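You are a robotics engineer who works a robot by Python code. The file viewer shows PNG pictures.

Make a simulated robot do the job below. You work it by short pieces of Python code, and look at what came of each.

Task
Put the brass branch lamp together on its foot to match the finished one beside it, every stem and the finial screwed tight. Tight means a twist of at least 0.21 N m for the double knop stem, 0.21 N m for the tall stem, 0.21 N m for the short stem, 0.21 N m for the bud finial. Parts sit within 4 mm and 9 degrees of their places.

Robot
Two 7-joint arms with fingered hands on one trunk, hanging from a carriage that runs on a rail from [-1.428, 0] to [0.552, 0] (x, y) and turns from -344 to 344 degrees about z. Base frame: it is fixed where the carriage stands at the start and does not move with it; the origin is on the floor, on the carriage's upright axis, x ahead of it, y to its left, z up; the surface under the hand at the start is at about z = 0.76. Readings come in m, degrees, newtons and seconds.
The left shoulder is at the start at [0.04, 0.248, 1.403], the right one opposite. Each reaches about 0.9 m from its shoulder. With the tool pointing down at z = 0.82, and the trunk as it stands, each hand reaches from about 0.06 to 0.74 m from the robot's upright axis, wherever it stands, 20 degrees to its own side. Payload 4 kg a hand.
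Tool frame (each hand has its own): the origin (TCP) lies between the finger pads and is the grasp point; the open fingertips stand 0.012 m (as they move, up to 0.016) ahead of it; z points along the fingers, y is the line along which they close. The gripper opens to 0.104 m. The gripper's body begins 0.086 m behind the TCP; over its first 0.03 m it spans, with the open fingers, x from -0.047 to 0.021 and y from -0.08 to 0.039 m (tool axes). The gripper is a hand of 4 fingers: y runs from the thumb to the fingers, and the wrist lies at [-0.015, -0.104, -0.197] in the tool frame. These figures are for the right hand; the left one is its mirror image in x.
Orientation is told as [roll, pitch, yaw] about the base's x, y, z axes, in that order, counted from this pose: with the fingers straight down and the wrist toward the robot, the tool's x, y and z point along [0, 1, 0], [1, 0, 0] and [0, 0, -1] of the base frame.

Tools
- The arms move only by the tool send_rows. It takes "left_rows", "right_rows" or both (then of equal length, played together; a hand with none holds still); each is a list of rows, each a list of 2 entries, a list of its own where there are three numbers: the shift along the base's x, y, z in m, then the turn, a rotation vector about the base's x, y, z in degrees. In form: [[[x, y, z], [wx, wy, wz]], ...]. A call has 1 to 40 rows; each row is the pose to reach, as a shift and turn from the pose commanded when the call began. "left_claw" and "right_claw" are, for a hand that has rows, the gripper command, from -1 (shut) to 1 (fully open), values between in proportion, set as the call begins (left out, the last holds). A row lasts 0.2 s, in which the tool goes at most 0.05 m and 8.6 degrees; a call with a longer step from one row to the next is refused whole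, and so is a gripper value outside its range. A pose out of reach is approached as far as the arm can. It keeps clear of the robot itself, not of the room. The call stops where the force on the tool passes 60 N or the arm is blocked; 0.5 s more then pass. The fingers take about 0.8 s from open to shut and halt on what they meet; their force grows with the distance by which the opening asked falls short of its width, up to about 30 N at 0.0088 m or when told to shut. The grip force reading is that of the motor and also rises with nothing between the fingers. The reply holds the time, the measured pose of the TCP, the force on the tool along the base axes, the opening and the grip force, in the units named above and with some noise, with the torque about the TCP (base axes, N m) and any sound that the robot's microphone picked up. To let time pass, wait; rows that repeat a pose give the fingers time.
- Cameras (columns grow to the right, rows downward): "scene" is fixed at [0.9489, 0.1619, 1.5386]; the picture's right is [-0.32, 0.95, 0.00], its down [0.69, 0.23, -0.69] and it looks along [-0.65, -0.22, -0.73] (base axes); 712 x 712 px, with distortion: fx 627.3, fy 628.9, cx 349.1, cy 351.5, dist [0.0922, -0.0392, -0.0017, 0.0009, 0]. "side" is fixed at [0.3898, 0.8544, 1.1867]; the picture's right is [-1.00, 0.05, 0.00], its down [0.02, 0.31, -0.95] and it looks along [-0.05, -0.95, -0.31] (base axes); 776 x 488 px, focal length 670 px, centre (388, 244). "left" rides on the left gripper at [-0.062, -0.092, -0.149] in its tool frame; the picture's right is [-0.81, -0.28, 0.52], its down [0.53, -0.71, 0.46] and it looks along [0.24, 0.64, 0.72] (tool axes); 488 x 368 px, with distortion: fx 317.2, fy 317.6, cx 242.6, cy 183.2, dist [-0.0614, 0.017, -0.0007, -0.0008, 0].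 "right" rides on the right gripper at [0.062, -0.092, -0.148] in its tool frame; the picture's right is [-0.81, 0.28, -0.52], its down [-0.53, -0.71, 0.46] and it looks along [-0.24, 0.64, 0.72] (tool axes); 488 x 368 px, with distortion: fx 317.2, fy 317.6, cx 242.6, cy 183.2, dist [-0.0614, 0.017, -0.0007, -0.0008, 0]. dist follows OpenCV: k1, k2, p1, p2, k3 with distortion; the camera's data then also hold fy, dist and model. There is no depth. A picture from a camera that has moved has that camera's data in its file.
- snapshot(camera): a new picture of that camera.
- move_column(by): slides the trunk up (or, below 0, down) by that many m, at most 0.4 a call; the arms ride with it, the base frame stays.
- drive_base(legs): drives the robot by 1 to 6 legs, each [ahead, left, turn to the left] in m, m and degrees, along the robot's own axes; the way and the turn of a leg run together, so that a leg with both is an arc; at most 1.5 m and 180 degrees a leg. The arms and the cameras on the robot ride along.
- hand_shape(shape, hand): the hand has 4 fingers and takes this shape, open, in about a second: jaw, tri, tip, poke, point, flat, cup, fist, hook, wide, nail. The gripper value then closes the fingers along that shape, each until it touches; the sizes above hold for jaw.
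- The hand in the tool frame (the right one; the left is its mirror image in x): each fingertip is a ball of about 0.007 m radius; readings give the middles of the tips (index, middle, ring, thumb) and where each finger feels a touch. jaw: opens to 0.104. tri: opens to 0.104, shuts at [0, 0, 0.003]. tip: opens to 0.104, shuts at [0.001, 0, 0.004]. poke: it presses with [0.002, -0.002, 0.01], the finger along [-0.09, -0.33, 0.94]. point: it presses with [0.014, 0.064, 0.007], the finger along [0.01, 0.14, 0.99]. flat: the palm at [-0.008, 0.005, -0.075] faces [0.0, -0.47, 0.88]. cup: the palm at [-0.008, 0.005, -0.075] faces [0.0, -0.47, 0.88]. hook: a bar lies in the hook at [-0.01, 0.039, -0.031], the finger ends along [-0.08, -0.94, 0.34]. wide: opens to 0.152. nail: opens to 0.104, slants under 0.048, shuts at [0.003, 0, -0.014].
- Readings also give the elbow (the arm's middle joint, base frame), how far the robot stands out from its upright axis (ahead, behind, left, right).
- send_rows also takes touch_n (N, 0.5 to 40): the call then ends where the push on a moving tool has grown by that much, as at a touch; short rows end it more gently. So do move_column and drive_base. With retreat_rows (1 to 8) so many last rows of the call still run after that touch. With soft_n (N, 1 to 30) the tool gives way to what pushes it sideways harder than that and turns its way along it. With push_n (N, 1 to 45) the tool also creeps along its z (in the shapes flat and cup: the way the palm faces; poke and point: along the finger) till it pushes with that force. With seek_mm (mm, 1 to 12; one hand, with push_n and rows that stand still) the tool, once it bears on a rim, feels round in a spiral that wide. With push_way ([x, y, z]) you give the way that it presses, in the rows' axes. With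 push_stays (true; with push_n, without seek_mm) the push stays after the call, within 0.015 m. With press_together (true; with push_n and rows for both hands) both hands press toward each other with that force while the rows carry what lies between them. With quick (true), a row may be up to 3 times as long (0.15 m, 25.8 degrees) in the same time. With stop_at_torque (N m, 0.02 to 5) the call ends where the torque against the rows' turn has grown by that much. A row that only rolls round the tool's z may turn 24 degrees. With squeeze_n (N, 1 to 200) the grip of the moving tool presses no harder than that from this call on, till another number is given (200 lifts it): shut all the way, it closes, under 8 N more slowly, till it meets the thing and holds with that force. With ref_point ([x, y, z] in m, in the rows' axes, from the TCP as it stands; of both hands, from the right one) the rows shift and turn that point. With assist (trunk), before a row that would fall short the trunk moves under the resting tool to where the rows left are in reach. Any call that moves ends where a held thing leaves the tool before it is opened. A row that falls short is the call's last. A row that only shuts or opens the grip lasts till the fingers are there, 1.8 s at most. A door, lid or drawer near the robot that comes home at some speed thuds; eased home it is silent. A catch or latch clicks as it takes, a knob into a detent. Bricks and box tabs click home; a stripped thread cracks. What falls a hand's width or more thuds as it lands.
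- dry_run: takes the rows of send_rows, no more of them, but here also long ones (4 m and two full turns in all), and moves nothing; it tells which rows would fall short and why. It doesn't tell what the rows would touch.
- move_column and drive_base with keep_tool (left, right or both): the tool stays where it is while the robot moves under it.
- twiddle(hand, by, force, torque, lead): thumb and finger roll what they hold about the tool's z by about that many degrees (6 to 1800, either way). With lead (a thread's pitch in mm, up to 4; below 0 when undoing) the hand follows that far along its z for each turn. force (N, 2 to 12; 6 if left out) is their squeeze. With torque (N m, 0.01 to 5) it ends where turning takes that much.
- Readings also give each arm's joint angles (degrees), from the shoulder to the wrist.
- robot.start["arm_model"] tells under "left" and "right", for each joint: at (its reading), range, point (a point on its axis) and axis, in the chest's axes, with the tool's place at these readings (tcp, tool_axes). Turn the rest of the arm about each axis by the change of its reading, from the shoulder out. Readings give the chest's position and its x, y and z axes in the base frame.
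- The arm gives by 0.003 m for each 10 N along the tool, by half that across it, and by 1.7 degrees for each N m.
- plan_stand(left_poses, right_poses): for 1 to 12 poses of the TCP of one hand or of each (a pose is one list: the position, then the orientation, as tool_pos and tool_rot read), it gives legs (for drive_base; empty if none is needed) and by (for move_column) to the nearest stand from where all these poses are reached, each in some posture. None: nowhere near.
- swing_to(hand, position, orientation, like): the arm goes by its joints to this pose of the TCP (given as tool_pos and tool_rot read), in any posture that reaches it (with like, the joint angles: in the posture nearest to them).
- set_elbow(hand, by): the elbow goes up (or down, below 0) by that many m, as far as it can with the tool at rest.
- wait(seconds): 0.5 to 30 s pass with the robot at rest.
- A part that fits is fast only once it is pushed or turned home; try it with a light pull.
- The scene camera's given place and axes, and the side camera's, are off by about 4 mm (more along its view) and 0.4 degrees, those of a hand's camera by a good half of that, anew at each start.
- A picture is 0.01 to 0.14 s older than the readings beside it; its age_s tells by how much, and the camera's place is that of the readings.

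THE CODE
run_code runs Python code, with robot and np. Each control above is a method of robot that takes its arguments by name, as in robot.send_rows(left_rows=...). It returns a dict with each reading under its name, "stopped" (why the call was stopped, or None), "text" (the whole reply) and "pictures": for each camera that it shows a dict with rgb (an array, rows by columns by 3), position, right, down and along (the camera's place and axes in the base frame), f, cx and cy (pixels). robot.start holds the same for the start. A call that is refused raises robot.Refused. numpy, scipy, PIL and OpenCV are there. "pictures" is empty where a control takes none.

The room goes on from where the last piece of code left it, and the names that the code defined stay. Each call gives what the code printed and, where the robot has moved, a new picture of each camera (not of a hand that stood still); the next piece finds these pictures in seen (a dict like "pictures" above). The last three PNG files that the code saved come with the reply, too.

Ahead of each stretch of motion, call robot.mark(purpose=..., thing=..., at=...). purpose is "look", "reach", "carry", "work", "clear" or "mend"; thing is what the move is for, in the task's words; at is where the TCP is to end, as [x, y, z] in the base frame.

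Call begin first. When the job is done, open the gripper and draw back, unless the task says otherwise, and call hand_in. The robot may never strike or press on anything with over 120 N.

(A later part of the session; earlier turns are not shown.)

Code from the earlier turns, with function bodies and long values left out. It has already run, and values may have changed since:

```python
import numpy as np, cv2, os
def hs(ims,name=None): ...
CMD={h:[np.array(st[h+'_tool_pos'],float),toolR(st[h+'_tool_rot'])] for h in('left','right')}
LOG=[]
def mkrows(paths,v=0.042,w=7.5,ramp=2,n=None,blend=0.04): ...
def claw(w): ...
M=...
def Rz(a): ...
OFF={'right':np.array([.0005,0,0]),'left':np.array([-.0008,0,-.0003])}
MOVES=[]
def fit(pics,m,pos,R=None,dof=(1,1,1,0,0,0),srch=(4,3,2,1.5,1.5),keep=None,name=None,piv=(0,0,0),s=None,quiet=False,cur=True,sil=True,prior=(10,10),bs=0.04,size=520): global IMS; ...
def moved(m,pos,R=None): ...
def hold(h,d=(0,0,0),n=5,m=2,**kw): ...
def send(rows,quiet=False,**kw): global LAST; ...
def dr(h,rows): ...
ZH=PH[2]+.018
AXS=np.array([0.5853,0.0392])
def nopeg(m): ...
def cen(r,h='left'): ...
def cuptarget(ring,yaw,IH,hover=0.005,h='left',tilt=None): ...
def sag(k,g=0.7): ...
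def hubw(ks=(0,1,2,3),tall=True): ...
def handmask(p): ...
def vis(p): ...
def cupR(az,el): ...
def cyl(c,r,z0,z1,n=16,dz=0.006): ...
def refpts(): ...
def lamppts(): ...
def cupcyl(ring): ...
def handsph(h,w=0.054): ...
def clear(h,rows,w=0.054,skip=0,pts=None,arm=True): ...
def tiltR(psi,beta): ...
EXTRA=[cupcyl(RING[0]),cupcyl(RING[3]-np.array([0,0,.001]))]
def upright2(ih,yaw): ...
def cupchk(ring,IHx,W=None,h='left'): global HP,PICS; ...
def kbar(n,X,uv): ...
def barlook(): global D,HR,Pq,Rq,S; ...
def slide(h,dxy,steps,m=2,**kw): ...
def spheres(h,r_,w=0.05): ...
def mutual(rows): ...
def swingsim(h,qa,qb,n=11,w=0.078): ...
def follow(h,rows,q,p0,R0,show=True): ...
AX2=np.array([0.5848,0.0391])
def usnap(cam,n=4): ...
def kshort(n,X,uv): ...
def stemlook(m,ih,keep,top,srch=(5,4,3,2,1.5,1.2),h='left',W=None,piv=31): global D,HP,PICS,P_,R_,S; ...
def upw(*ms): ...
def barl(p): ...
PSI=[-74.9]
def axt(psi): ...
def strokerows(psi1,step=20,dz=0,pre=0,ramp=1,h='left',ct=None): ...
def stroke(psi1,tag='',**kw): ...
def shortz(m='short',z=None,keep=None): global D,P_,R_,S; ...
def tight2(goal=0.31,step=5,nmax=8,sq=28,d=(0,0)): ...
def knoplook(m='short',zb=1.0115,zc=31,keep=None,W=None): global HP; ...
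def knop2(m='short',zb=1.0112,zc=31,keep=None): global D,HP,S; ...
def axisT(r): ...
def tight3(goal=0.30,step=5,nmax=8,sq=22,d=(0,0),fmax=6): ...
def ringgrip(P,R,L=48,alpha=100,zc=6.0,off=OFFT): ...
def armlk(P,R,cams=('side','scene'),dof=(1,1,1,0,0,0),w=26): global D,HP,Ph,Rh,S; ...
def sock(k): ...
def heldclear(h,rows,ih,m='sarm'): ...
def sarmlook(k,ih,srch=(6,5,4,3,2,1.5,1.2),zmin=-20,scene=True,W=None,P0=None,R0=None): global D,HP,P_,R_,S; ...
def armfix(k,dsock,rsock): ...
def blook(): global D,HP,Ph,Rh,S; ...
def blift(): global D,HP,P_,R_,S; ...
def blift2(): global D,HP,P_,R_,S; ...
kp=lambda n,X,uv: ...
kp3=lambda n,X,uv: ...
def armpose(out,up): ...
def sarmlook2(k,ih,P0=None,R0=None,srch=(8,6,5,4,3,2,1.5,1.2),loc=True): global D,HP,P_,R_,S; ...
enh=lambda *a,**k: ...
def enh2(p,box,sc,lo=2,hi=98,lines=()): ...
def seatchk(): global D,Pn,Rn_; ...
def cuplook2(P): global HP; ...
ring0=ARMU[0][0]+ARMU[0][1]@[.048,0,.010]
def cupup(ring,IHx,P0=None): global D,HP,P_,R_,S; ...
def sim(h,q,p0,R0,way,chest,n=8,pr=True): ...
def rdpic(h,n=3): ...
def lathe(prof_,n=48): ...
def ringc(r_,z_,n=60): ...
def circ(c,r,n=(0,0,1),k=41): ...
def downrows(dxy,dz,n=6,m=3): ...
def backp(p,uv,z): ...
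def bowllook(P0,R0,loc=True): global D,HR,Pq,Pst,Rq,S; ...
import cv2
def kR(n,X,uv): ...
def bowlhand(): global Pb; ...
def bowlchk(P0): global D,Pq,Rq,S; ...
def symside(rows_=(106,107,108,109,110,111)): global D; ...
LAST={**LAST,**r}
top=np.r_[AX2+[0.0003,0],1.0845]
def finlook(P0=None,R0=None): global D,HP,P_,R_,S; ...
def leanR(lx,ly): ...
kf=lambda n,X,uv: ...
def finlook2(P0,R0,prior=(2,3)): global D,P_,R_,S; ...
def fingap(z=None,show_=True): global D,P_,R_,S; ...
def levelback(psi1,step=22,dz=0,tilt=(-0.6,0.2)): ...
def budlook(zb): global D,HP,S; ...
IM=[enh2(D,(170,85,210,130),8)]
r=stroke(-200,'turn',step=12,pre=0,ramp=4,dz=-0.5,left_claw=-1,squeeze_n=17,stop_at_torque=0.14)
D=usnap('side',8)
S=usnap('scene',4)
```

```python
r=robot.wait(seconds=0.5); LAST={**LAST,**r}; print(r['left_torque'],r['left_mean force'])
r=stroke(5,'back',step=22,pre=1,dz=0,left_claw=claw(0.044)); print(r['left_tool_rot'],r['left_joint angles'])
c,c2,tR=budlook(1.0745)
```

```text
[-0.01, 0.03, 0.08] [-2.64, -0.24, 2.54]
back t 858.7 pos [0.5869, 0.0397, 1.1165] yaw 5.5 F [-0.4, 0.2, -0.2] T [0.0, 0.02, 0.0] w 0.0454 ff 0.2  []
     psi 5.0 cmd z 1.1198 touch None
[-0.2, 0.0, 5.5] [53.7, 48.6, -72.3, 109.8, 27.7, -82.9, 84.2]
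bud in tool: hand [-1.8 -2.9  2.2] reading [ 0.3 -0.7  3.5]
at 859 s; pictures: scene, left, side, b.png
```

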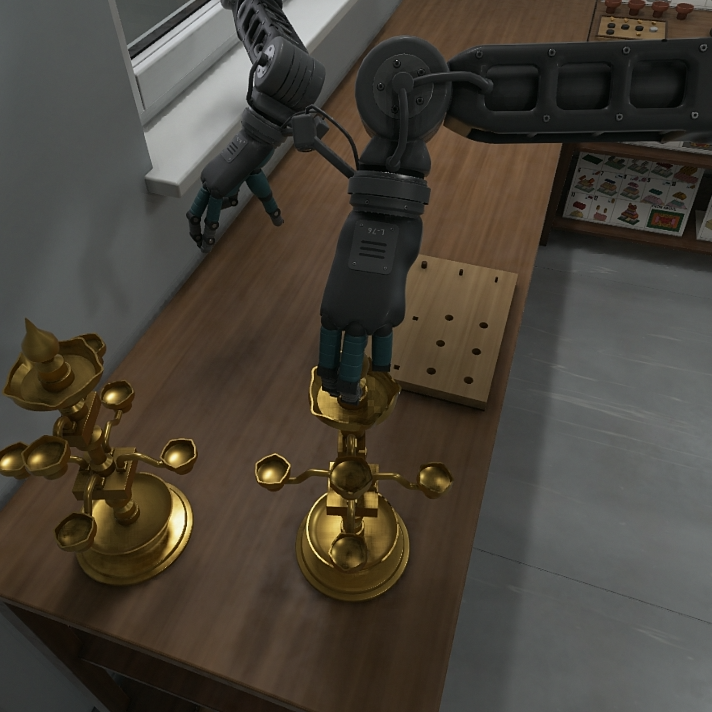

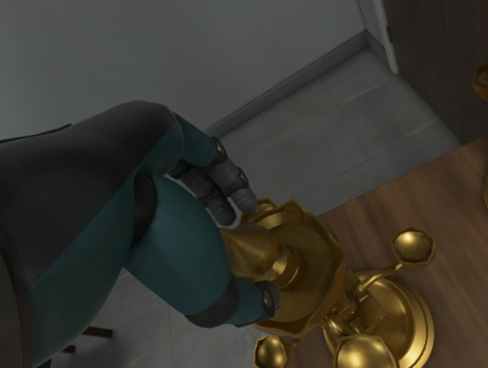

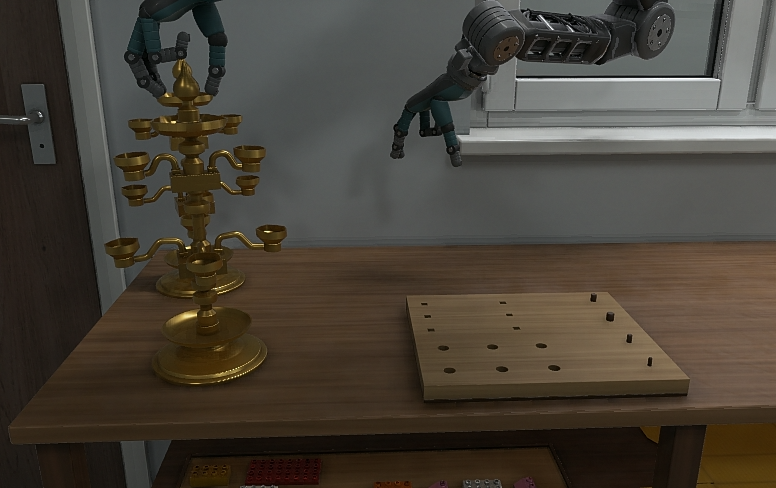

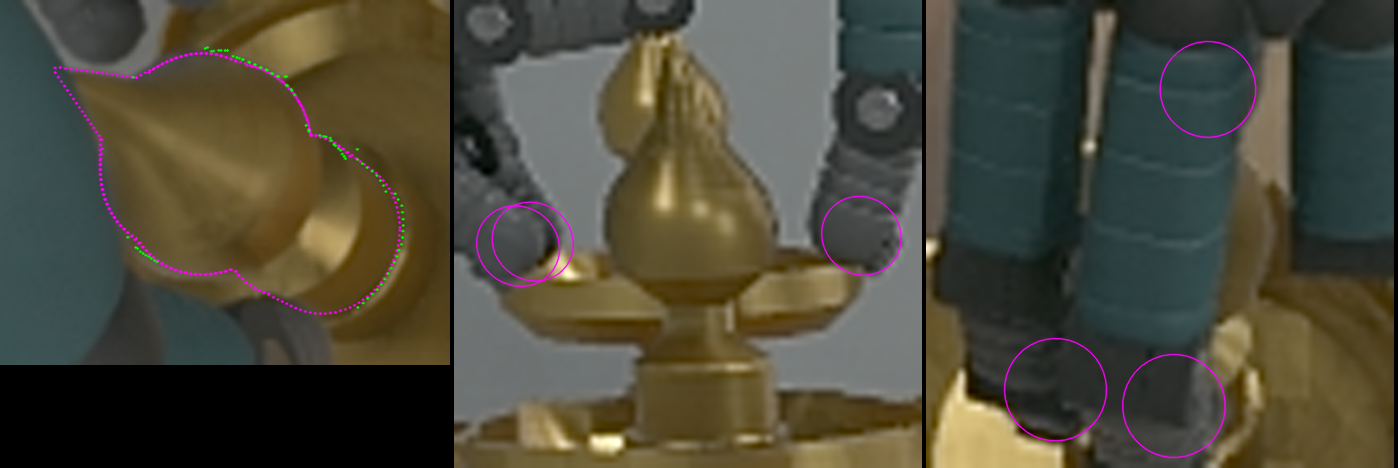

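```python
robot.mark(purpose='work',thing='bud finial (tighten it)',at=[0.586,0.04,1.116])
r=hold('left',(0.0,0.0,0.3),n=4,m=1,left_claw=-1,squeeze_n=21); print(cen(r),axisT(r))
r=tight3(goal=0.29,step=6,nmax=4,sq=22)
```

```text
t 861.1 stopped: None
  left pos [0.5874, 0.0398, 1.1163] rot [-0.1, 0.2, 5.6] d(mm) [-5.7  1.8 -3.7] F [-1.2, 1.8, 0.9] T [0.01, 0.08, 0.02] w 0.0197 ff 20.9
    q [53.8, 48.5, -72.3, 109.5, 28.0, -82.9, 83.9] elbow [0.3667, 0.3779, 1.3412] tips [[-0.0088, 0.0155, 0.0041], [0.0097, 0.014, 0.0043], [0.0256, -0.0068, -0.0643], [0.0003, -0.0215, 0.0022]]
  | left_mean force: [-1.42, -0.07, 0.06]
  | left_touch: [[-0.008, 0.0107, 0.0024], [0.0068, 0.011, 0.003], -, [-0.0001, -0.0172, 0.0032]]
  | right_mean force: [-0.05, 0.03, 0.03]
[[-0.3 -2.2 15. ]
 [-0.9 -2.2 19.4]] (np.float64(0.021429629051236757), array([-0.9, -2.2]), array([-1.42, -0.07,  0.06]))
t 862.0 yaw -0.3 cmd -1.0 T axis 0.123 raw [0.0, 0.06, 0.12] F [-1.8  1.2  0.6] centre [-0.3 -2.4] w 0.0189 ff 22.1 []
t 862.8 yaw -6.1 cmd -7.0 T axis 0.122 raw [0.02, 0.07, 0.12] F [ 0.   0.8 -0.4] centre [-0.3 -2.4] w 0.0186 ff 22.4 []
t 863.7 yaw -12.1 cmd -13.0 T axis 0.178 raw [-0.02, 0.08, 0.18] F [ 0.1 -0.7 -0.2] centre [-1.3 -2.2] w 0.0186 ff 22.4 []
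t 864.8 yaw -18.1 cmd -19.0 T axis 0.159 raw [0.06, 0.05, 0.16] F [ 1.3 -0.3  0. ] centre [-1.3 -2.8] w 0.019 ff 22.0 []
at 865 s; pictures: scene, left, side
```

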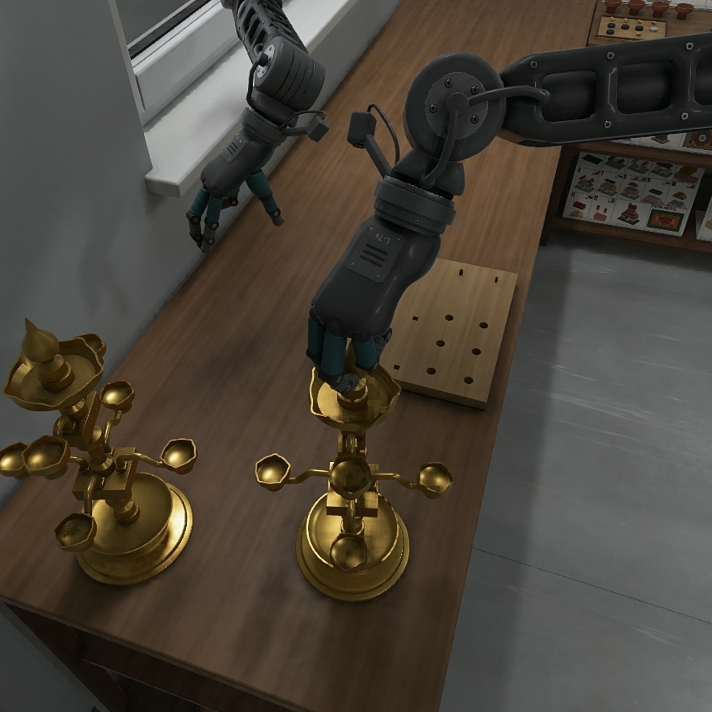

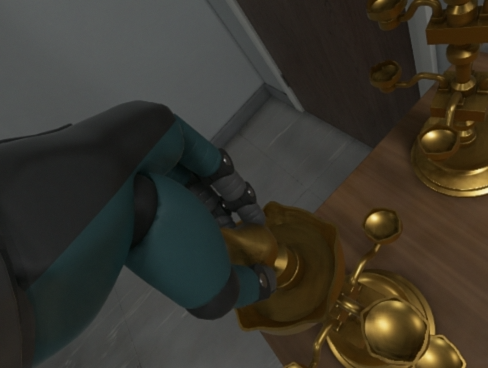

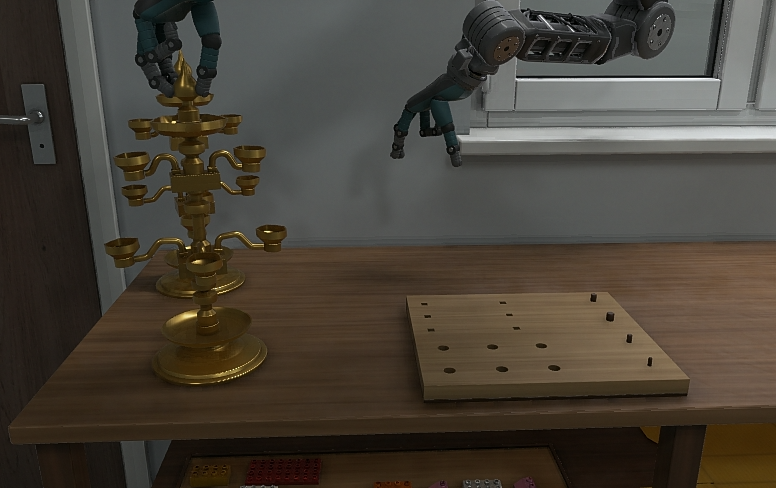

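```python
r=tight3(goal=0.30,step=8,nmax=5,sq=22)
def meanT(n=4):
    global LAST
    Ts=[]
    for i in range(n):
        p=robot.snapshot(camera='side'); 
        if 'left_torque' in p: Ts.append(p['left_torque'][2])
    return Ts
print(meanT(8))
```

```text
t 866.1 yaw -26.2 cmd -27.0 T axis 0.136 raw [0.01, 0.11, 0.14] F [-2.  -1.5 -0.6] centre [-1.3 -2.3] w 0.019 ff 22.0 []
t 866.9 yaw -33.9 cmd -35.0 T axis 0.221 raw [0.06, 0.1, 0.22] F [ 0.   0.2 -0.8] centre [-1.3 -2.3] w 0.019 ff 22.3 []
t 867.7 yaw -41.9 cmd -43.0 T axis 0.214 raw [0.08, 0.04, 0.21] F [ 0.4  1.4 -0.3] centre [-1.3 -2.3] w 0.019 ff 22.0 []
t 868.6 yaw -50.0 cmd -51.0 T axis 0.324 raw [0.06, 0.07, 0.32] F [-0.8  1.9  0. ] centre [-1.3 -2.3] w 0.0191 ff 22.1 []
[]
at 869 s; pictures: scene, left, side
```

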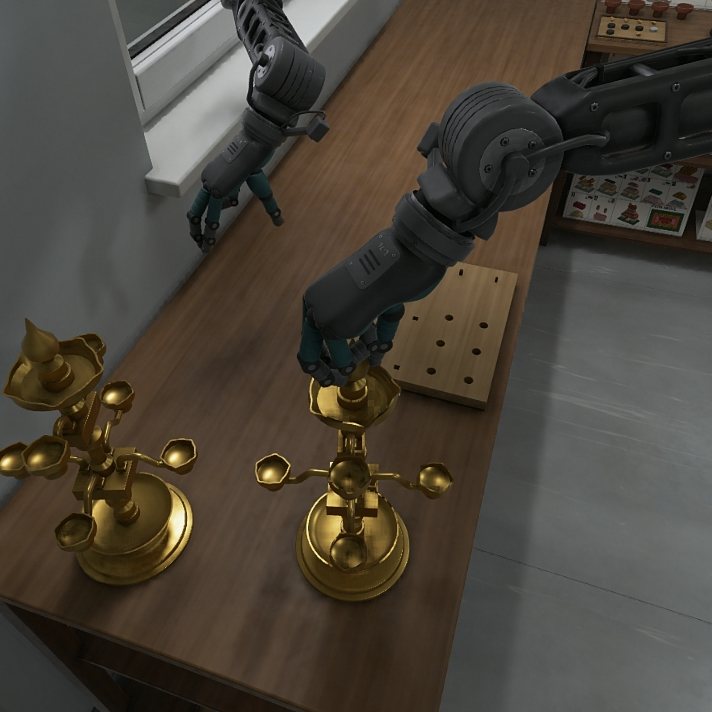

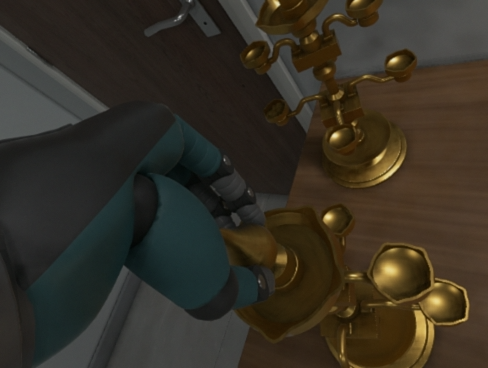

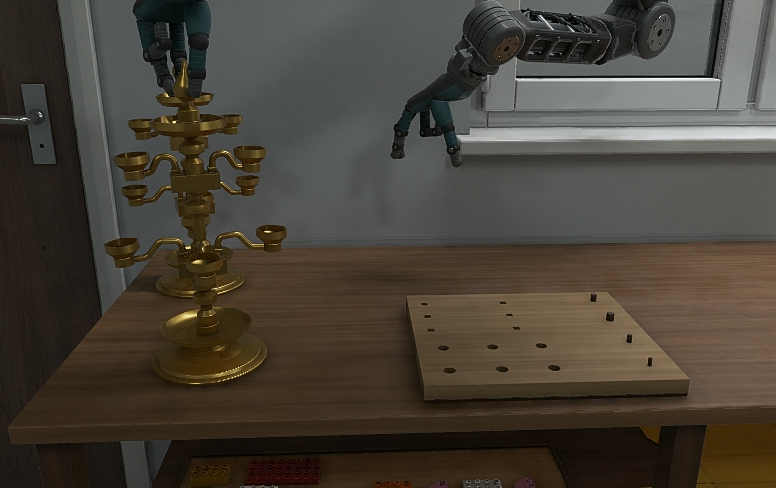

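```python
Ts=[]
for i in range(8):
    r=robot.wait(seconds=0.5); LAST={**LAST,**r}; Ts.append(axisT(r)[0])
print(np.round(Ts,3),np.mean(Ts).round(3),r['left_mean force'],cen(r))
```

```text
[0.283 0.213 0.214 0.224 0.204 0.212 0.203 0.208] 0.22 [-2.34, 0.16, 0.55] [[ 1.1 -1.8 14.9]
 [-1.3 -2.5 19.9]]
at 873 s; pictures: scene, side
```

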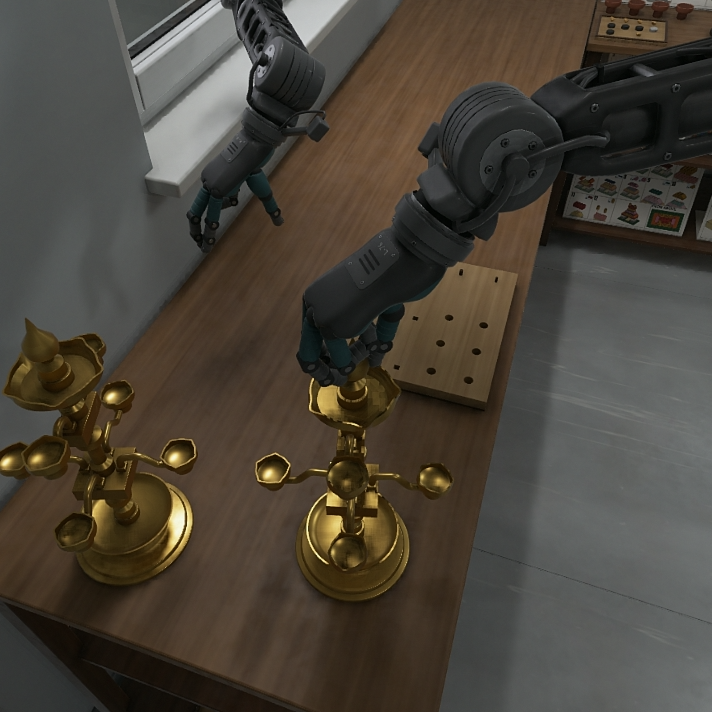

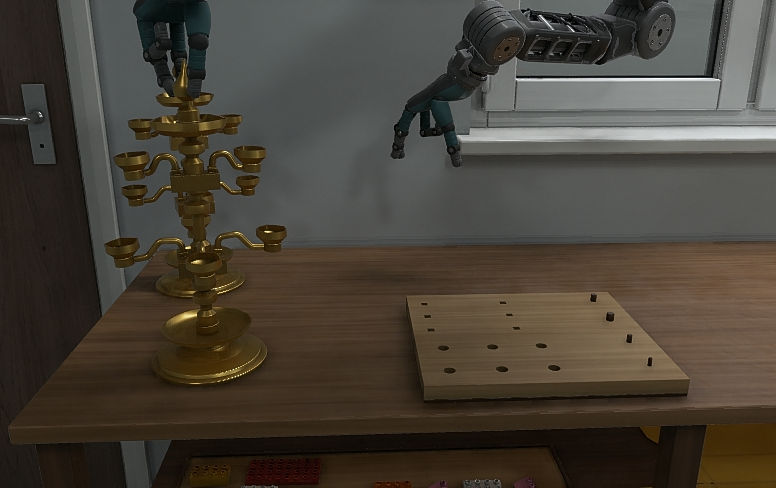

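```python
Sn=usnap('scene',10); Dn=usnap('side',8)
hs([enh2(S,(240,330,470,600),3.2),enh2(Sn,(240,330,470,600),3.2)],'a.png')
def yawchk(Sx):
    Pk,Rk=fit([Sx],moved(dict(prims=M['cup']['prims'],curves=[]),ring0-np.r_[AX2,1.0]),np.r_[AX2,1.0],np.eye(3),dof=(0,0,0,0,0,1),srch=(5,4,3,2,1.5),prior=(1,8),size=400,quiet=True); A=IMS[:1]
    Pq_,Rq_=fit([Sx],moved(hubw(tall=False),-np.r_[AXS,ZH]),np.r_[AXS,ZH],np.eye(3),dof=(0,0,0,0,0,1),srch=(4,3,2,1.5),prior=(1,8),size=400,quiet=True,keep=lambda n,X,uv:np.abs(uv[:,0]-352)>24)
    print('upper turned',np.degrees(np.arctan2(Rk[1,0],Rk[0,0])).round(2),'lower turned',np.degrees(np.arctan2(Rq_[1,0],Rq_[0,0])).round(2)); return A+IMS[:1]
hs(yawchk(S)+yawchk(Sn),'b.png')
```

```text
upper turned 0.22 lower turned 1.59
upper turned -1.84 lower turned 1.25
at 874 s; pictures: a.png, b.png
```

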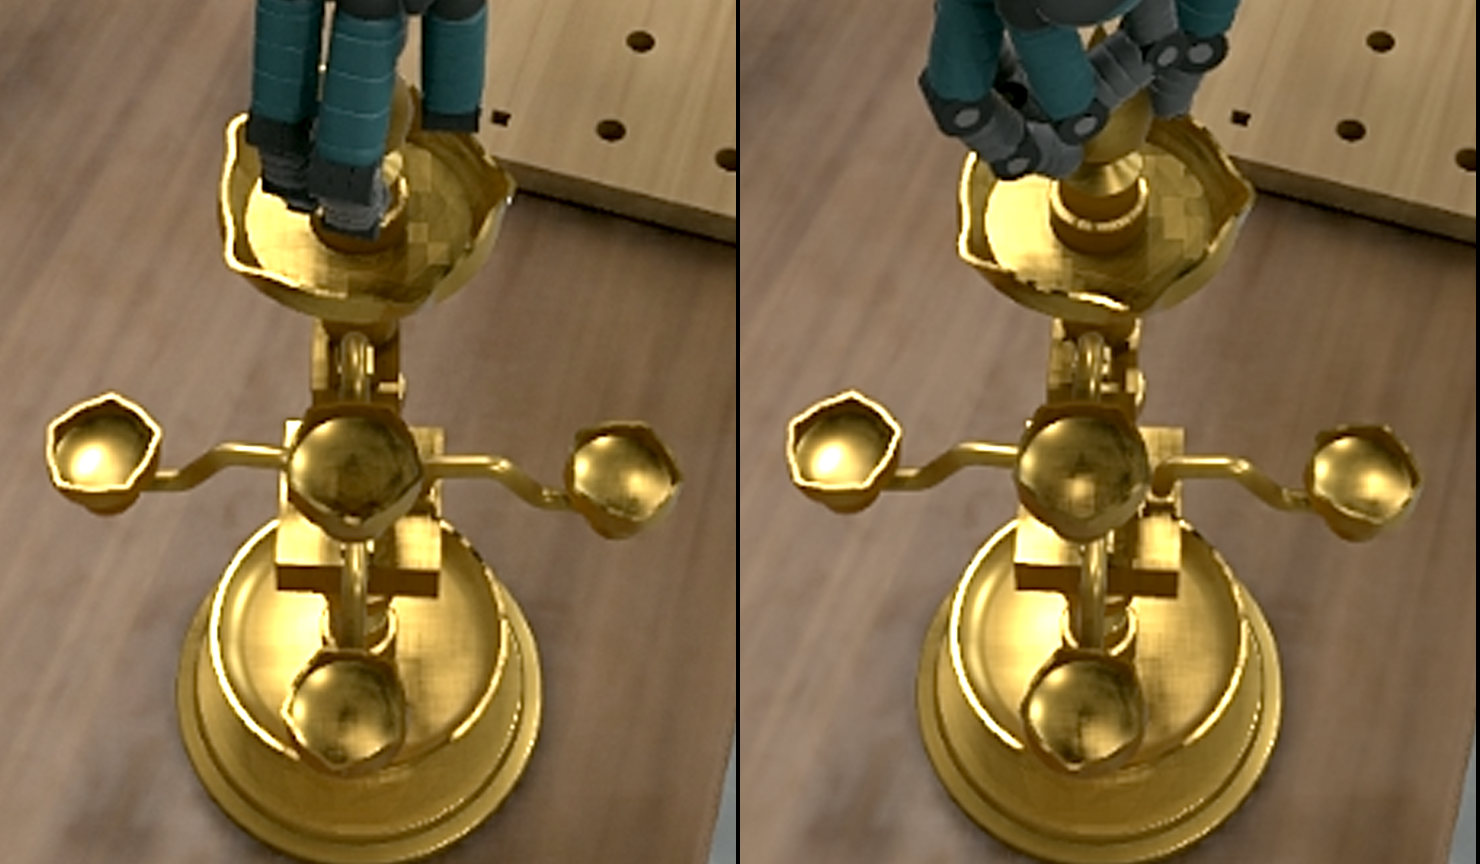

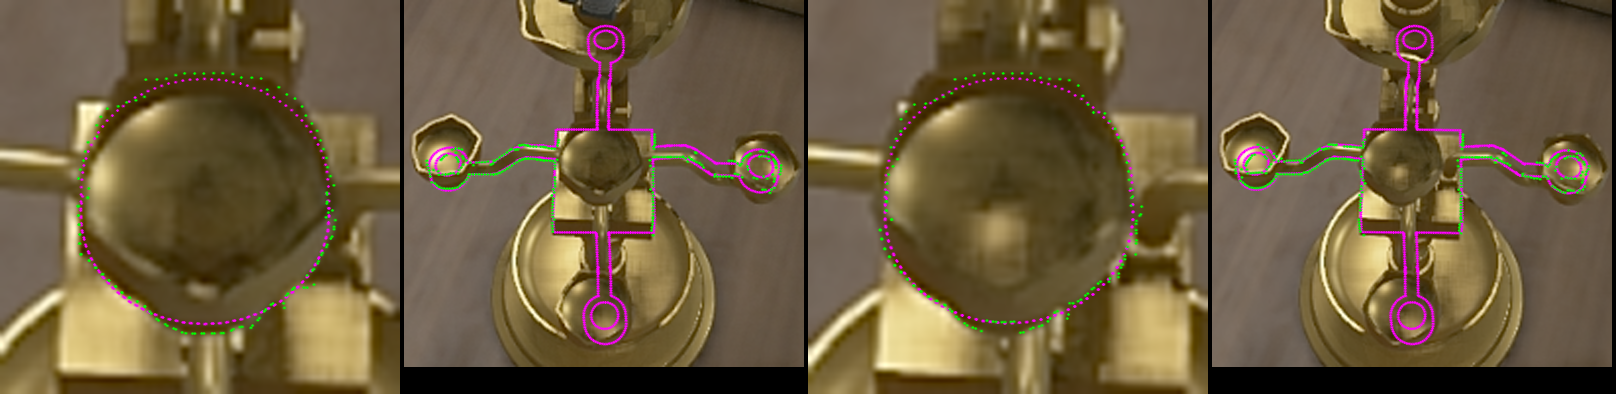

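```python
def shift(a,b,box):
    x0,y0,x1,y1=box; f=lambda p:np.ascontiguousarray(np.asarray(p['rgb'],np.float32).mean(2))
    A=f(a)[y0:y1,x0:x1]; B=f(b)[y0-6:y1+6,x0-6:x1+6]
    W=np.array([[1,0,6],[0,1,6]],np.float32)
    try: cc,W=cv2.findTransformECC(A,B,W,cv2.MOTION_TRANSLATION,(cv2.TERM_CRITERIA_EPS|cv2.TERM_CRITERIA_COUNT,100,1e-6),None,1)
    except Exception: return np.array([np.nan,np.nan])
    return W[:,2]-6
Sbase=Sn
def parts(Sx,B=None):
    B=Sbase if B is None else B
    up=shift(B,Sx,(333,482,364,499))[0]; l=shift(B,Sx,(252,450,292,492))[1]; r_=shift(B,Sx,(415,460,456,502))[1]; bw=shift(B,Sx,(306,403,322,420))
    return 'upper %.2f deg, lower %.2f deg, bowl spout px %s'%(np.degrees(up/1.1/68),np.degrees((l-r_)/2/0.72/100),bw.round(2))
print('before the event:',parts(S))
def holdT(n=6,dt=0.5):
    global LAST
    Ts=[]
    for i in range(n):
        r=robot.wait(seconds=dt); LAST={**LAST,**r}; Ts.append(axisT(r)[0])
    Sx=usnap('scene',8); print('  T',np.round(Ts,3),'mean',np.mean(Ts).round(3),'F',r['left_mean force'],'ff',r['left_finger_force'],'yaw',r['left_tool_rot'][2],parts(Sx)); return Sx
r=tight3(goal=0.0,step=3,nmax=1,sq=22)
Sx=holdT(6)
```

```text
before the event: upper 0.85 deg, lower 0.45 deg, bowl spout px [1.84 2.18]
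t 874.5 yaw -52.8 cmd -54.0 T axis 0.284 raw [0.01, 0.09, 0.29] F [-2.1 -1.6 -1.1] centre [-1.3 -2.1] w 0.0192 ff 22.0 []
  T [0.237 0.289 0.249 0.209 0.219 0.24 ] mean 0.24 F [-0.03, -0.19, -0.62] ff 22.8 yaw -52.9 upper -1.74 deg, lower -0.36 deg, bowl spout px [-0.65 -1.25]
at 878 s; pictures: scene, side
```

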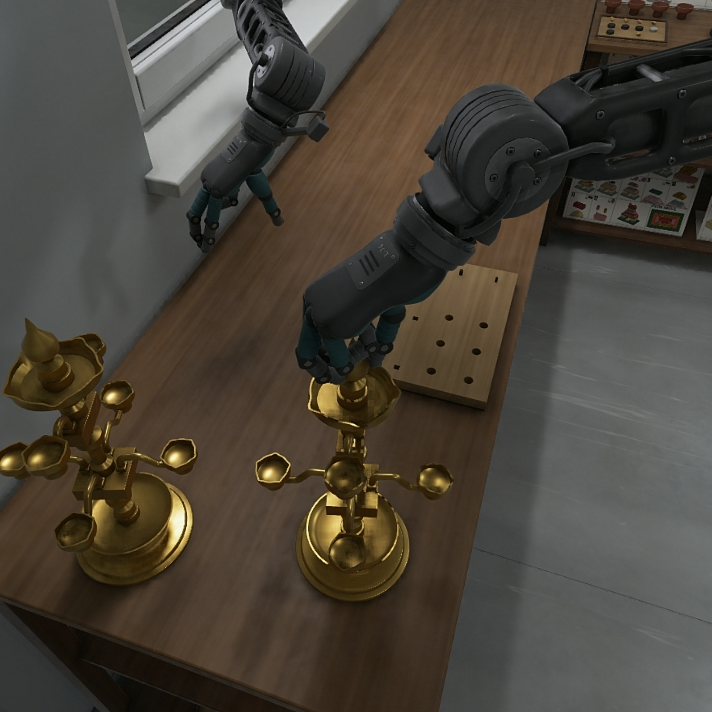

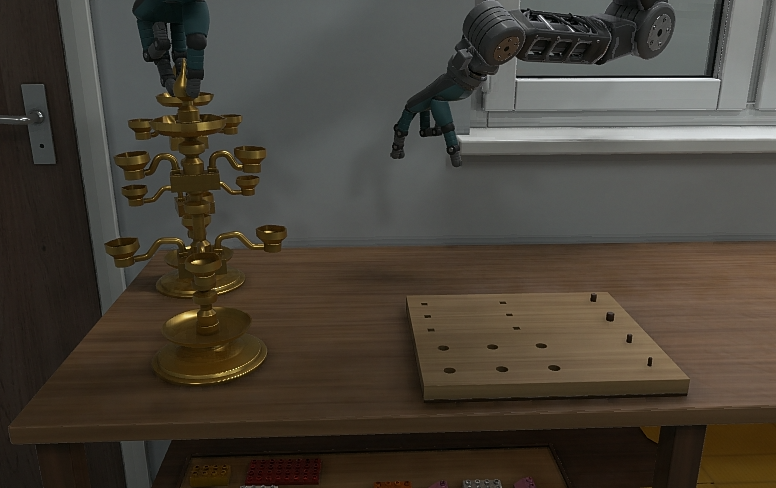

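```python
Sx1=holdT(16); Sx2=holdT(16)
print('since last step:',parts(Sx2,Sx))
print(r['text'][:0]); 
for pre,rows,kw,r_ in MOVES:
    if 'left' in rows and 'squeeze_n' in kw and kw['squeeze_n']>=20 and len(rows['left'])<=4 and abs(rows['left'][-1][5])>1:
        print(r_['clock'],r_['left_tool_pos'][2],rows['left'][-1][5].round(1),r_['left_tool_rot'][2],'Tz',r_['left_torque'][2],'ff',r_['left_finger_force'])
for r_ in LOG:
    if 'left_torque' in r_ and abs(r_['left_torque'][2])>0.14 and r_['clock']<800: print('  log',r_['clock'],r_['left_tool_pos'][2],r_['left_tool_rot'][2],r_['left_torque'][2])
```

```text
T [0.24  0.189 0.18  0.201 0.18  0.141 0.151 0.1   0.092 0.101 0.102 0.081 0.06  0.04  0.039 0.029] mean 0.12 F [0.21, -1.01, 0.07] ff 15.1 yaw -53.4 upper -2.52 deg, lower -0.47 deg, bowl spout px [-0.85 -1.59]
  T [-0.002  0.009  0.089  0.09   0.059  0.079  0.059  0.049  0.079  0.069  0.048  0.079  0.069  0.109  0.069  0.079] mean 0.065 F [-0.38, -0.17, -0.07] ff 21.9 yaw -53.3 upper -2.60 deg, lower -0.47 deg, bowl spout px [-0.87 -1.59]
since last step: upper -0.73 deg, lower -0.15 deg, bowl spout px [-0.24 -0.33]

142.5 0.8713 -5.0 -59.4 Tz 0.25 ff 28.8
143.1 0.8717 -3.0 -62.0 Tz 0.22 ff 27.9
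143.9 0.8718 -3.0 -65.1 Tz 0.29 ff 28.7
144.6 0.8716 -3.0 -68.1 Tz 0.37 ff 27.8
377.2 0.9738 -5.0 -4.1 Tz 0.22 ff 28.3
377.9 0.9738 -5.0 -9.3 Tz 0.28 ff 28.2
378.6 0.9738 -3.0 -12.0 Tz 0.28 ff 28.2
379.3 0.9739 -3.0 -15.2 Tz 0.29 ff 28.0
380.0 0.9739 -3.0 -18.0 Tz 0.35 ff 27.7
616.2 1.0519 -5.0 -48.4 Tz 0.11 ff 27.9
617.1 1.0528 -5.0 -53.8 Tz 0.02 ff 28.2
618.1 1.0534 -5.0 -58.5 Tz -0.06 ff 27.8
626.2 1.0494 -5.0 -63.2 Tz 0.05 ff 22.3
627.5 1.0498 -5.0 -68.0 Tz 0.15 ff 21.8
628.8 1.0501 -5.0 -73.0 Tz 0.19 ff 21.6
629.6 1.0501 -5.0 -77.6 Tz 0.23 ff 22.2
630.3 1.0501 -5.0 -82.7 Tz 0.28 ff 22.1
631.1 1.05 -3.0 -85.7 Tz 0.35 ff 22.1
862.0 1.1168 -6.0 -0.3 Tz 0.12 ff 22.1
862.8 1.117 -6.0 -6.1 Tz 0.12 ff 22.4
863.7 1.117 -6.0 -12.1 Tz 0.18 ff 22.4
864.8 1.1171 -6.0 -18.1 Tz 0.16 ff 22.0
866.1 1.1167 -8.0 -26.2 Tz 0.14 ff 22.0
866.9 1.117 -8.0 -33.9 Tz 0.22 ff 22.3
867.7 1.116 -8.0 -41.9 Tz 0.21 ff 22.0
868.6 1.1159 -8.0 -50.0 Tz 0.32 ff 22.1
874.5 1.1172 -3.0 -52.8 Tz 0.29 ff 22.0
  log 142.5 0.8713 -59.4 0.25
  log 143.1 0.8717 -62.0 0.22
  log 143.9 0.8718 -65.1 0.29
  log 144.6 0.8716 -68.1 0.37
  log 377.2 0.9738 -4.1 0.22
  log 377.9 0.9738 -9.3 0.28
  log 378.6 0.9738 -12.0 0.28
  log 379.3 0.9739 -15.2 0.29
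  log 380.0 0.9739 -18.0 0.35
  log 627.5 1.0498 -68.0 0.15
  log 628.8 1.0501 -73.0 0.19
  log 629.6 1.0501 -77.6 0.23
  log 630.3 1.0501 -82.7 0.28
  log 631.1 1.05 -85.7 0.35
at 898 s; pictures: scene, side
```

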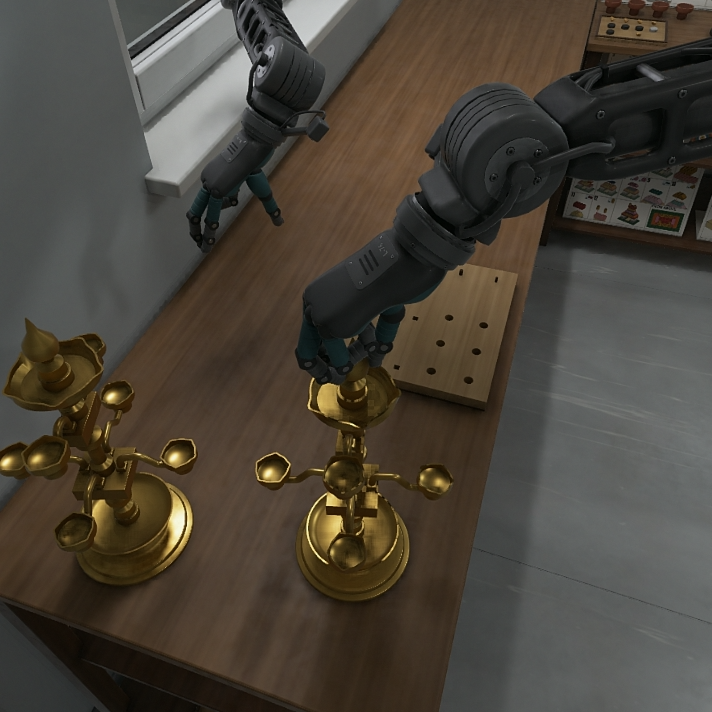

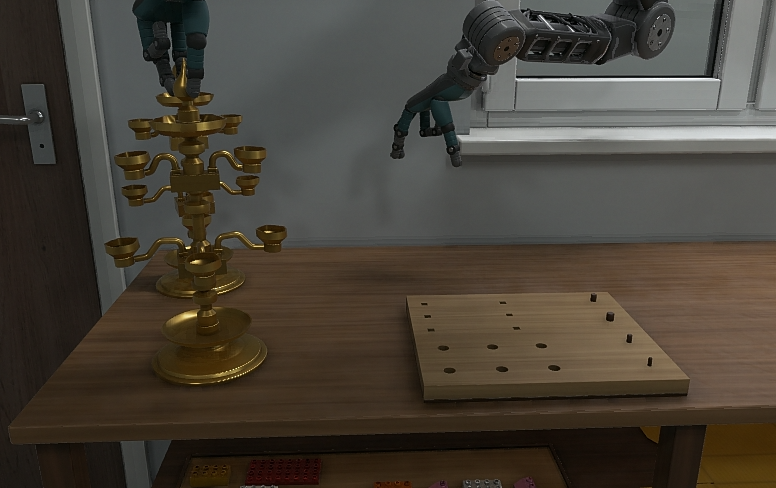

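```python
import inspect
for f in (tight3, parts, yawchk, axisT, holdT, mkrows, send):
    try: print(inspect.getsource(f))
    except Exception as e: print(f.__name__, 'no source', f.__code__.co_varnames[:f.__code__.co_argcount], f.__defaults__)
print({k:(v if k not in('text','pictures') else None) for k,v in LAST.items()})
print(CMD, OFF, PSI)
S=usnap('scene',8)
print(parts(S))
print(yawchk(S))
```

```text
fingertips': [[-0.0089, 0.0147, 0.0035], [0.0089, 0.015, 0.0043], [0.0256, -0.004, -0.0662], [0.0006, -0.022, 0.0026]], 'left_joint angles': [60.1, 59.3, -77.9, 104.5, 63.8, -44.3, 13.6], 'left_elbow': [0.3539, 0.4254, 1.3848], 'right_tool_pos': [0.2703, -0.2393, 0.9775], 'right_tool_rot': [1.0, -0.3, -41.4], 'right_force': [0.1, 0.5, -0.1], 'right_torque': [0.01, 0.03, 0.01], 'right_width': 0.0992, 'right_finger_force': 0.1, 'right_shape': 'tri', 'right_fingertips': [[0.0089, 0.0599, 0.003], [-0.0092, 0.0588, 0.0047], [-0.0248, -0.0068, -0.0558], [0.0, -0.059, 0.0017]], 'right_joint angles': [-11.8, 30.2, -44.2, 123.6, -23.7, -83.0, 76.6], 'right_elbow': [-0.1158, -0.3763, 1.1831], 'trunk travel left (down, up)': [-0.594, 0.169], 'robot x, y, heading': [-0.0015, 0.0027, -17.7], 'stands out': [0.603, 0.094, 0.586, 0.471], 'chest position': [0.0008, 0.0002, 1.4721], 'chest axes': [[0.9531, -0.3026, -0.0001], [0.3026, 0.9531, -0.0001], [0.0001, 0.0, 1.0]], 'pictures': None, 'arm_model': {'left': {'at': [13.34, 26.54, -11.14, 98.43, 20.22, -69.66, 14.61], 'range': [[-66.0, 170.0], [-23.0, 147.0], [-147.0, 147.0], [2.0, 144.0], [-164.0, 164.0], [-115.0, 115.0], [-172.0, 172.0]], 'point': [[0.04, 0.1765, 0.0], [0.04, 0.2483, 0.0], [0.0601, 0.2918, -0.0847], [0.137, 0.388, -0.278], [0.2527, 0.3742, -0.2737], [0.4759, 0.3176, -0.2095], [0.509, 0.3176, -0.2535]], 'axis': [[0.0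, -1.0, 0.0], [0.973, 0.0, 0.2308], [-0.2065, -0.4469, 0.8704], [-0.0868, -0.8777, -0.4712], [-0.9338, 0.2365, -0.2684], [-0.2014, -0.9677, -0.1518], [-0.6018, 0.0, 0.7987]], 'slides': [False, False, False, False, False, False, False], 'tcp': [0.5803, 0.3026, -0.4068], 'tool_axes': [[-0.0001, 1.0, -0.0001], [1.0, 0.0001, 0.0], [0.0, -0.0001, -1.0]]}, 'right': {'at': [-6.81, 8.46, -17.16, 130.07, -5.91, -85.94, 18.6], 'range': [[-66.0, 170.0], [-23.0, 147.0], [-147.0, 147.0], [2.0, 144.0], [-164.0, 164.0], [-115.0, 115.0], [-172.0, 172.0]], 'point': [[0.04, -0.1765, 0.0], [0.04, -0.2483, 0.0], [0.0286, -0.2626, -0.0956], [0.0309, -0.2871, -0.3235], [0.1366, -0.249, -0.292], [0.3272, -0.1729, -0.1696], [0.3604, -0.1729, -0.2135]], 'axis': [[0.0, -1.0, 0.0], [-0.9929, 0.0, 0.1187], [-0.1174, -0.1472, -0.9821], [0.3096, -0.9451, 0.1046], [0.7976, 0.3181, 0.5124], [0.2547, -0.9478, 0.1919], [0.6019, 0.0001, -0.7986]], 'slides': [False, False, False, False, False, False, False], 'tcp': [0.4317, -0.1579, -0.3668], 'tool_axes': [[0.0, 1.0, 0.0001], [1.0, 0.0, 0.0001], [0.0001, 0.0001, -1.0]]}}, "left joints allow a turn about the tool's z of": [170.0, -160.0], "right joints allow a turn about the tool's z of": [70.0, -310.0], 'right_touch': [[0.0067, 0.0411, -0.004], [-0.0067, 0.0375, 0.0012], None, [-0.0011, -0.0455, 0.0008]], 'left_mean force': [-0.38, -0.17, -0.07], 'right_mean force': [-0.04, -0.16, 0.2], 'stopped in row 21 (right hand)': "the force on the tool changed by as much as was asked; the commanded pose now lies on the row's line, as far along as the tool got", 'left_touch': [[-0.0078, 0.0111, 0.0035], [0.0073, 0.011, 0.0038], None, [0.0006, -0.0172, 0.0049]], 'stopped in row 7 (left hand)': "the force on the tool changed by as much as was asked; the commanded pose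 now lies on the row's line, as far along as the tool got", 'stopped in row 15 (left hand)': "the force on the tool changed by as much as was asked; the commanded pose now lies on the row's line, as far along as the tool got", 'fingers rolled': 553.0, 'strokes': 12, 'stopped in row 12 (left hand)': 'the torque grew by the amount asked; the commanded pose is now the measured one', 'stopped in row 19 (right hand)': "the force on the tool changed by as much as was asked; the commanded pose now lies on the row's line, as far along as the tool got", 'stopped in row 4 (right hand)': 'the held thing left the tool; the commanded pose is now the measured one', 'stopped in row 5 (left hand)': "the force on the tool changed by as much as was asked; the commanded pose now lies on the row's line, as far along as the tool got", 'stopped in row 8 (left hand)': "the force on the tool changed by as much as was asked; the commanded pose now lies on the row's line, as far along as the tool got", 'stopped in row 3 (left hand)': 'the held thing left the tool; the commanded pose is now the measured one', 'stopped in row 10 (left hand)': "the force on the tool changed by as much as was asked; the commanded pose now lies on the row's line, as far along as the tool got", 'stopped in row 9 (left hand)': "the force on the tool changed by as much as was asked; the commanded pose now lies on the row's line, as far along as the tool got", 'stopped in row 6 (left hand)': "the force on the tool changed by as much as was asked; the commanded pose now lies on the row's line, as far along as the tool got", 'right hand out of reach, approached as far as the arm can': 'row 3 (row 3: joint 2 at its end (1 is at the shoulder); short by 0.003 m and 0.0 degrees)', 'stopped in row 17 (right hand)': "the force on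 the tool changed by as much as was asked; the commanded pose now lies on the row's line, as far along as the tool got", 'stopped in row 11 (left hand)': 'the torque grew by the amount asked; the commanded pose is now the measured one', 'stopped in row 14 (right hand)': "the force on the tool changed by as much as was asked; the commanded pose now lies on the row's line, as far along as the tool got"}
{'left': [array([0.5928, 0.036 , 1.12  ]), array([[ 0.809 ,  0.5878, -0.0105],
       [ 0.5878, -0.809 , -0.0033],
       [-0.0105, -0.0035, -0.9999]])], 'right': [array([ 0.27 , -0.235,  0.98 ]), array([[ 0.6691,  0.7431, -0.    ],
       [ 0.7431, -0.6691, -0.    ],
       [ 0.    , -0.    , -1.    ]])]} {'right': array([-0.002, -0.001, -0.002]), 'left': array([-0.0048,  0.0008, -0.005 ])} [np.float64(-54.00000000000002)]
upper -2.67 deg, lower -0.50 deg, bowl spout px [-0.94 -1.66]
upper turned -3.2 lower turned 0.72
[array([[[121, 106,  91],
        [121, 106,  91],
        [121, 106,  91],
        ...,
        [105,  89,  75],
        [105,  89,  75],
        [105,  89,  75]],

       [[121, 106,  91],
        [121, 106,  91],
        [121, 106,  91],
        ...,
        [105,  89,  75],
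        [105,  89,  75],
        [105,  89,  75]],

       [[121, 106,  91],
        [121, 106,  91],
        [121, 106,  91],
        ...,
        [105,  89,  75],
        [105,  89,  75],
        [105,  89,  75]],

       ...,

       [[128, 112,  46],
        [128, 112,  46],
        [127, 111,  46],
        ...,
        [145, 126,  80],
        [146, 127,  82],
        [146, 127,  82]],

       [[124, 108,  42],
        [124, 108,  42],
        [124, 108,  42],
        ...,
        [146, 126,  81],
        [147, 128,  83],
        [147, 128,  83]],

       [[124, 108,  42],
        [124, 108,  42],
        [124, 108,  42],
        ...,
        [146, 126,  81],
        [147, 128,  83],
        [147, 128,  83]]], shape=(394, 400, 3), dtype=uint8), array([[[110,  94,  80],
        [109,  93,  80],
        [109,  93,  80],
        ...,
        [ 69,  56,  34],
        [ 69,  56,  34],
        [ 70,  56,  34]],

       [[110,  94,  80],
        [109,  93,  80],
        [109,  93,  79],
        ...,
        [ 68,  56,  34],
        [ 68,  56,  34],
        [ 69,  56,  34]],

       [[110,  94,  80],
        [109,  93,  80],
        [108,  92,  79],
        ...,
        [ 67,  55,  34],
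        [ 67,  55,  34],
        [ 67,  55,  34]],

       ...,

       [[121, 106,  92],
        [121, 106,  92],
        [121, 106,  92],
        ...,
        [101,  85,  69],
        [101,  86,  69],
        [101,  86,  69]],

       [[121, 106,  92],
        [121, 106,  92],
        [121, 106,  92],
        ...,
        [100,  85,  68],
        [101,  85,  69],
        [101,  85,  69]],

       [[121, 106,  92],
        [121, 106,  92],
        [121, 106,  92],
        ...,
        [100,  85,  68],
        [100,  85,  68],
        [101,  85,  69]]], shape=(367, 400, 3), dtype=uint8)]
at 900 s; pictures: none, as the robot has not moved
```

```python
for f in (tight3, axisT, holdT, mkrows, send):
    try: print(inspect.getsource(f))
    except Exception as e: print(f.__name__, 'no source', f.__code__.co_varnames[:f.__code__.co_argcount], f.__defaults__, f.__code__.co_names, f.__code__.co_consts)
for k in LAST:
    if k.startswith('left_'): print(k, LAST[k])
from PIL import Image
Image.fromarray(S['rgb'] if isinstance(S,dict) else S).save('s.png') if False else None
print(type(S))
```

```text
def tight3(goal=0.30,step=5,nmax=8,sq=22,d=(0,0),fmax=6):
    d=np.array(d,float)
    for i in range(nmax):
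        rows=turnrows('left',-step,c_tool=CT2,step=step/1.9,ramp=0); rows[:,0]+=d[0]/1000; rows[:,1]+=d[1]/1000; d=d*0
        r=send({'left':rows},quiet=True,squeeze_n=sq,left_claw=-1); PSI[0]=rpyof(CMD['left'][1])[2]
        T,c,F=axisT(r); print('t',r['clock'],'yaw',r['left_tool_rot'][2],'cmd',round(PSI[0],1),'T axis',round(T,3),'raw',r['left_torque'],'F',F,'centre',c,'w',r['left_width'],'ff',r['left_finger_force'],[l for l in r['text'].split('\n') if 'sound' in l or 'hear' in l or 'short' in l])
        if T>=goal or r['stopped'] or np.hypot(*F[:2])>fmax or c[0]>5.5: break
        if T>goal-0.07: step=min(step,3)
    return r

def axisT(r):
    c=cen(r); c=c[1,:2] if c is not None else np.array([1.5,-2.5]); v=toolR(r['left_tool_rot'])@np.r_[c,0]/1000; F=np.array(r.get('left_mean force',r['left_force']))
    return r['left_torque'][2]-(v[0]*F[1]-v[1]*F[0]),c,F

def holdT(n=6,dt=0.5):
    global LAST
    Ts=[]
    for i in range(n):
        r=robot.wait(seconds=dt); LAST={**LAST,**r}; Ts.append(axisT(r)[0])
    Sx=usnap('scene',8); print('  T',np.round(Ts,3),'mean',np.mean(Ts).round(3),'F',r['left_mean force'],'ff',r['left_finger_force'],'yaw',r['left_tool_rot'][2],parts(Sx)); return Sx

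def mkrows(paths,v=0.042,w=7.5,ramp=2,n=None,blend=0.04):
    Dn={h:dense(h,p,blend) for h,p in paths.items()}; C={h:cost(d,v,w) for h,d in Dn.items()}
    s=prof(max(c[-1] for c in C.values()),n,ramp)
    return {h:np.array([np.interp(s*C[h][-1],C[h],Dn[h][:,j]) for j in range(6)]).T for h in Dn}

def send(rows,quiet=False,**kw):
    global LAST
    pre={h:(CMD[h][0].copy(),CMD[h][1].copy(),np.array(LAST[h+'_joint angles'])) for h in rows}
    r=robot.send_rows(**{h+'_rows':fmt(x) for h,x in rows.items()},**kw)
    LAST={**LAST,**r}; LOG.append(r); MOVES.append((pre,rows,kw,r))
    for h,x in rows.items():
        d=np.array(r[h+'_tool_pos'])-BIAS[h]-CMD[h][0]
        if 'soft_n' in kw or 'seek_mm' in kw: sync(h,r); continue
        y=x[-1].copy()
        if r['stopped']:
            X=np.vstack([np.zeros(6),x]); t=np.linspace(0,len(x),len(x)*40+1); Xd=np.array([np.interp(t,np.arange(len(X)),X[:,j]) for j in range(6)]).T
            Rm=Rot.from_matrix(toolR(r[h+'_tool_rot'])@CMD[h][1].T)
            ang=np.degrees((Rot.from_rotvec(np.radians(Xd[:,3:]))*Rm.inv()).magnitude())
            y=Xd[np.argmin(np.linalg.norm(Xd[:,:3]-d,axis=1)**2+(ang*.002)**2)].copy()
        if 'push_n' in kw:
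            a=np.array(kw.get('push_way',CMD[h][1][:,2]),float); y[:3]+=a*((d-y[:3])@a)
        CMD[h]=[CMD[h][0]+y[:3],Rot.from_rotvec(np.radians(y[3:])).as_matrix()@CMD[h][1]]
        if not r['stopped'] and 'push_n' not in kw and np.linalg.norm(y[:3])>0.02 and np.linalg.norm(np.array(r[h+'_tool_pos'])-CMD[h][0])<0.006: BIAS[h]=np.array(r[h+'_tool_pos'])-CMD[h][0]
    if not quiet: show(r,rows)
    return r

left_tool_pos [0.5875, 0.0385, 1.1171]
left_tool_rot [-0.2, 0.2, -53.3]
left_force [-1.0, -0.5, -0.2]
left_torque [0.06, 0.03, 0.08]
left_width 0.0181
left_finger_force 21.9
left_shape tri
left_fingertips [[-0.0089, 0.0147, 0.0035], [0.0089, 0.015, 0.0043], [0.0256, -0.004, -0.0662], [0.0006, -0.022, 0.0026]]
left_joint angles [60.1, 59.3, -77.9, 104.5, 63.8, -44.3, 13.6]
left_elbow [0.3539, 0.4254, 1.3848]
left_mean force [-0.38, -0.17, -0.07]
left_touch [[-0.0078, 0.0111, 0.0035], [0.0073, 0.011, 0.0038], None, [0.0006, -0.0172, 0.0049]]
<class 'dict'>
at 900 s; pictures: none, as the robot has not moved
```

```python
ax=np.array([0.586,0.039]); P=[]
for z,r_ in [(1.09,.005),(1.1,.008),(1.107,.012),(1.113,.013),(1.12,.012),(1.128,.008),(1.136,.005),(1.146,.003)]:
    for a in np.linspace(0,2*np.pi,16,endpoint=False): P.append([ax[0]+r_*np.cos(a),ax[1]+r_*np.sin(a),z])
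EXTRA.append(np.array(P))
p0=CMD['left'][0].copy(); R0c=CMD['left'][1].copy()
path=[(p0+[0,0,0.062],R0c,0.022),(np.array([0.50,0.15,1.178]),Rz(14)@R0c if Rz(14).shape==(3,3) else R0c,0.05),(np.array([0.43,0.24,1.13]),Rz(30)@R0c)]
rows=mkrows({'left':path},v=0.035,ramp=3)['left']
print(np.round(rows,3))
clear('left',rows,w=0.054)
dr('left',rows)
```

```text
[[ 0.     0.     0.008  0.     0.     0.   ]
 [ 0.     0.     0.024  0.     0.     0.   ]
 [-0.001  0.001  0.048 -0.     0.     0.096]
 [-0.017  0.021  0.061 -0.     0.     2.602]
 [-0.038  0.046  0.06  -0.     0.     5.677]
 [-0.058  0.071  0.059 -0.     0.     8.753]
 [-0.078  0.096  0.057 -0.     0.    11.977]
 [-0.098  0.121  0.051 -0.     0.    15.595]
 [-0.117  0.145  0.041 -0.     0.    19.562]
 [-0.135  0.169  0.029 -0.     0.    23.733]
 [-0.149  0.186  0.019 -0.     0.    26.866]
 [-0.158  0.198  0.013 -0.     0.    28.955]
 [-0.163  0.204  0.01  -0.     0.    30.   ]]
lamp [  8  14  22  18  23  47  74  96 119 139 154 164 169] 
  by [19 19 19  8  0  0  1  4  0  0  4  4  4] 
 ref 190.0 wall 419.0 q [  87.  109. -121.  141.   37.  -39.   47.]
13 every row is in reach
at 900 s; pictures: scene, side
```

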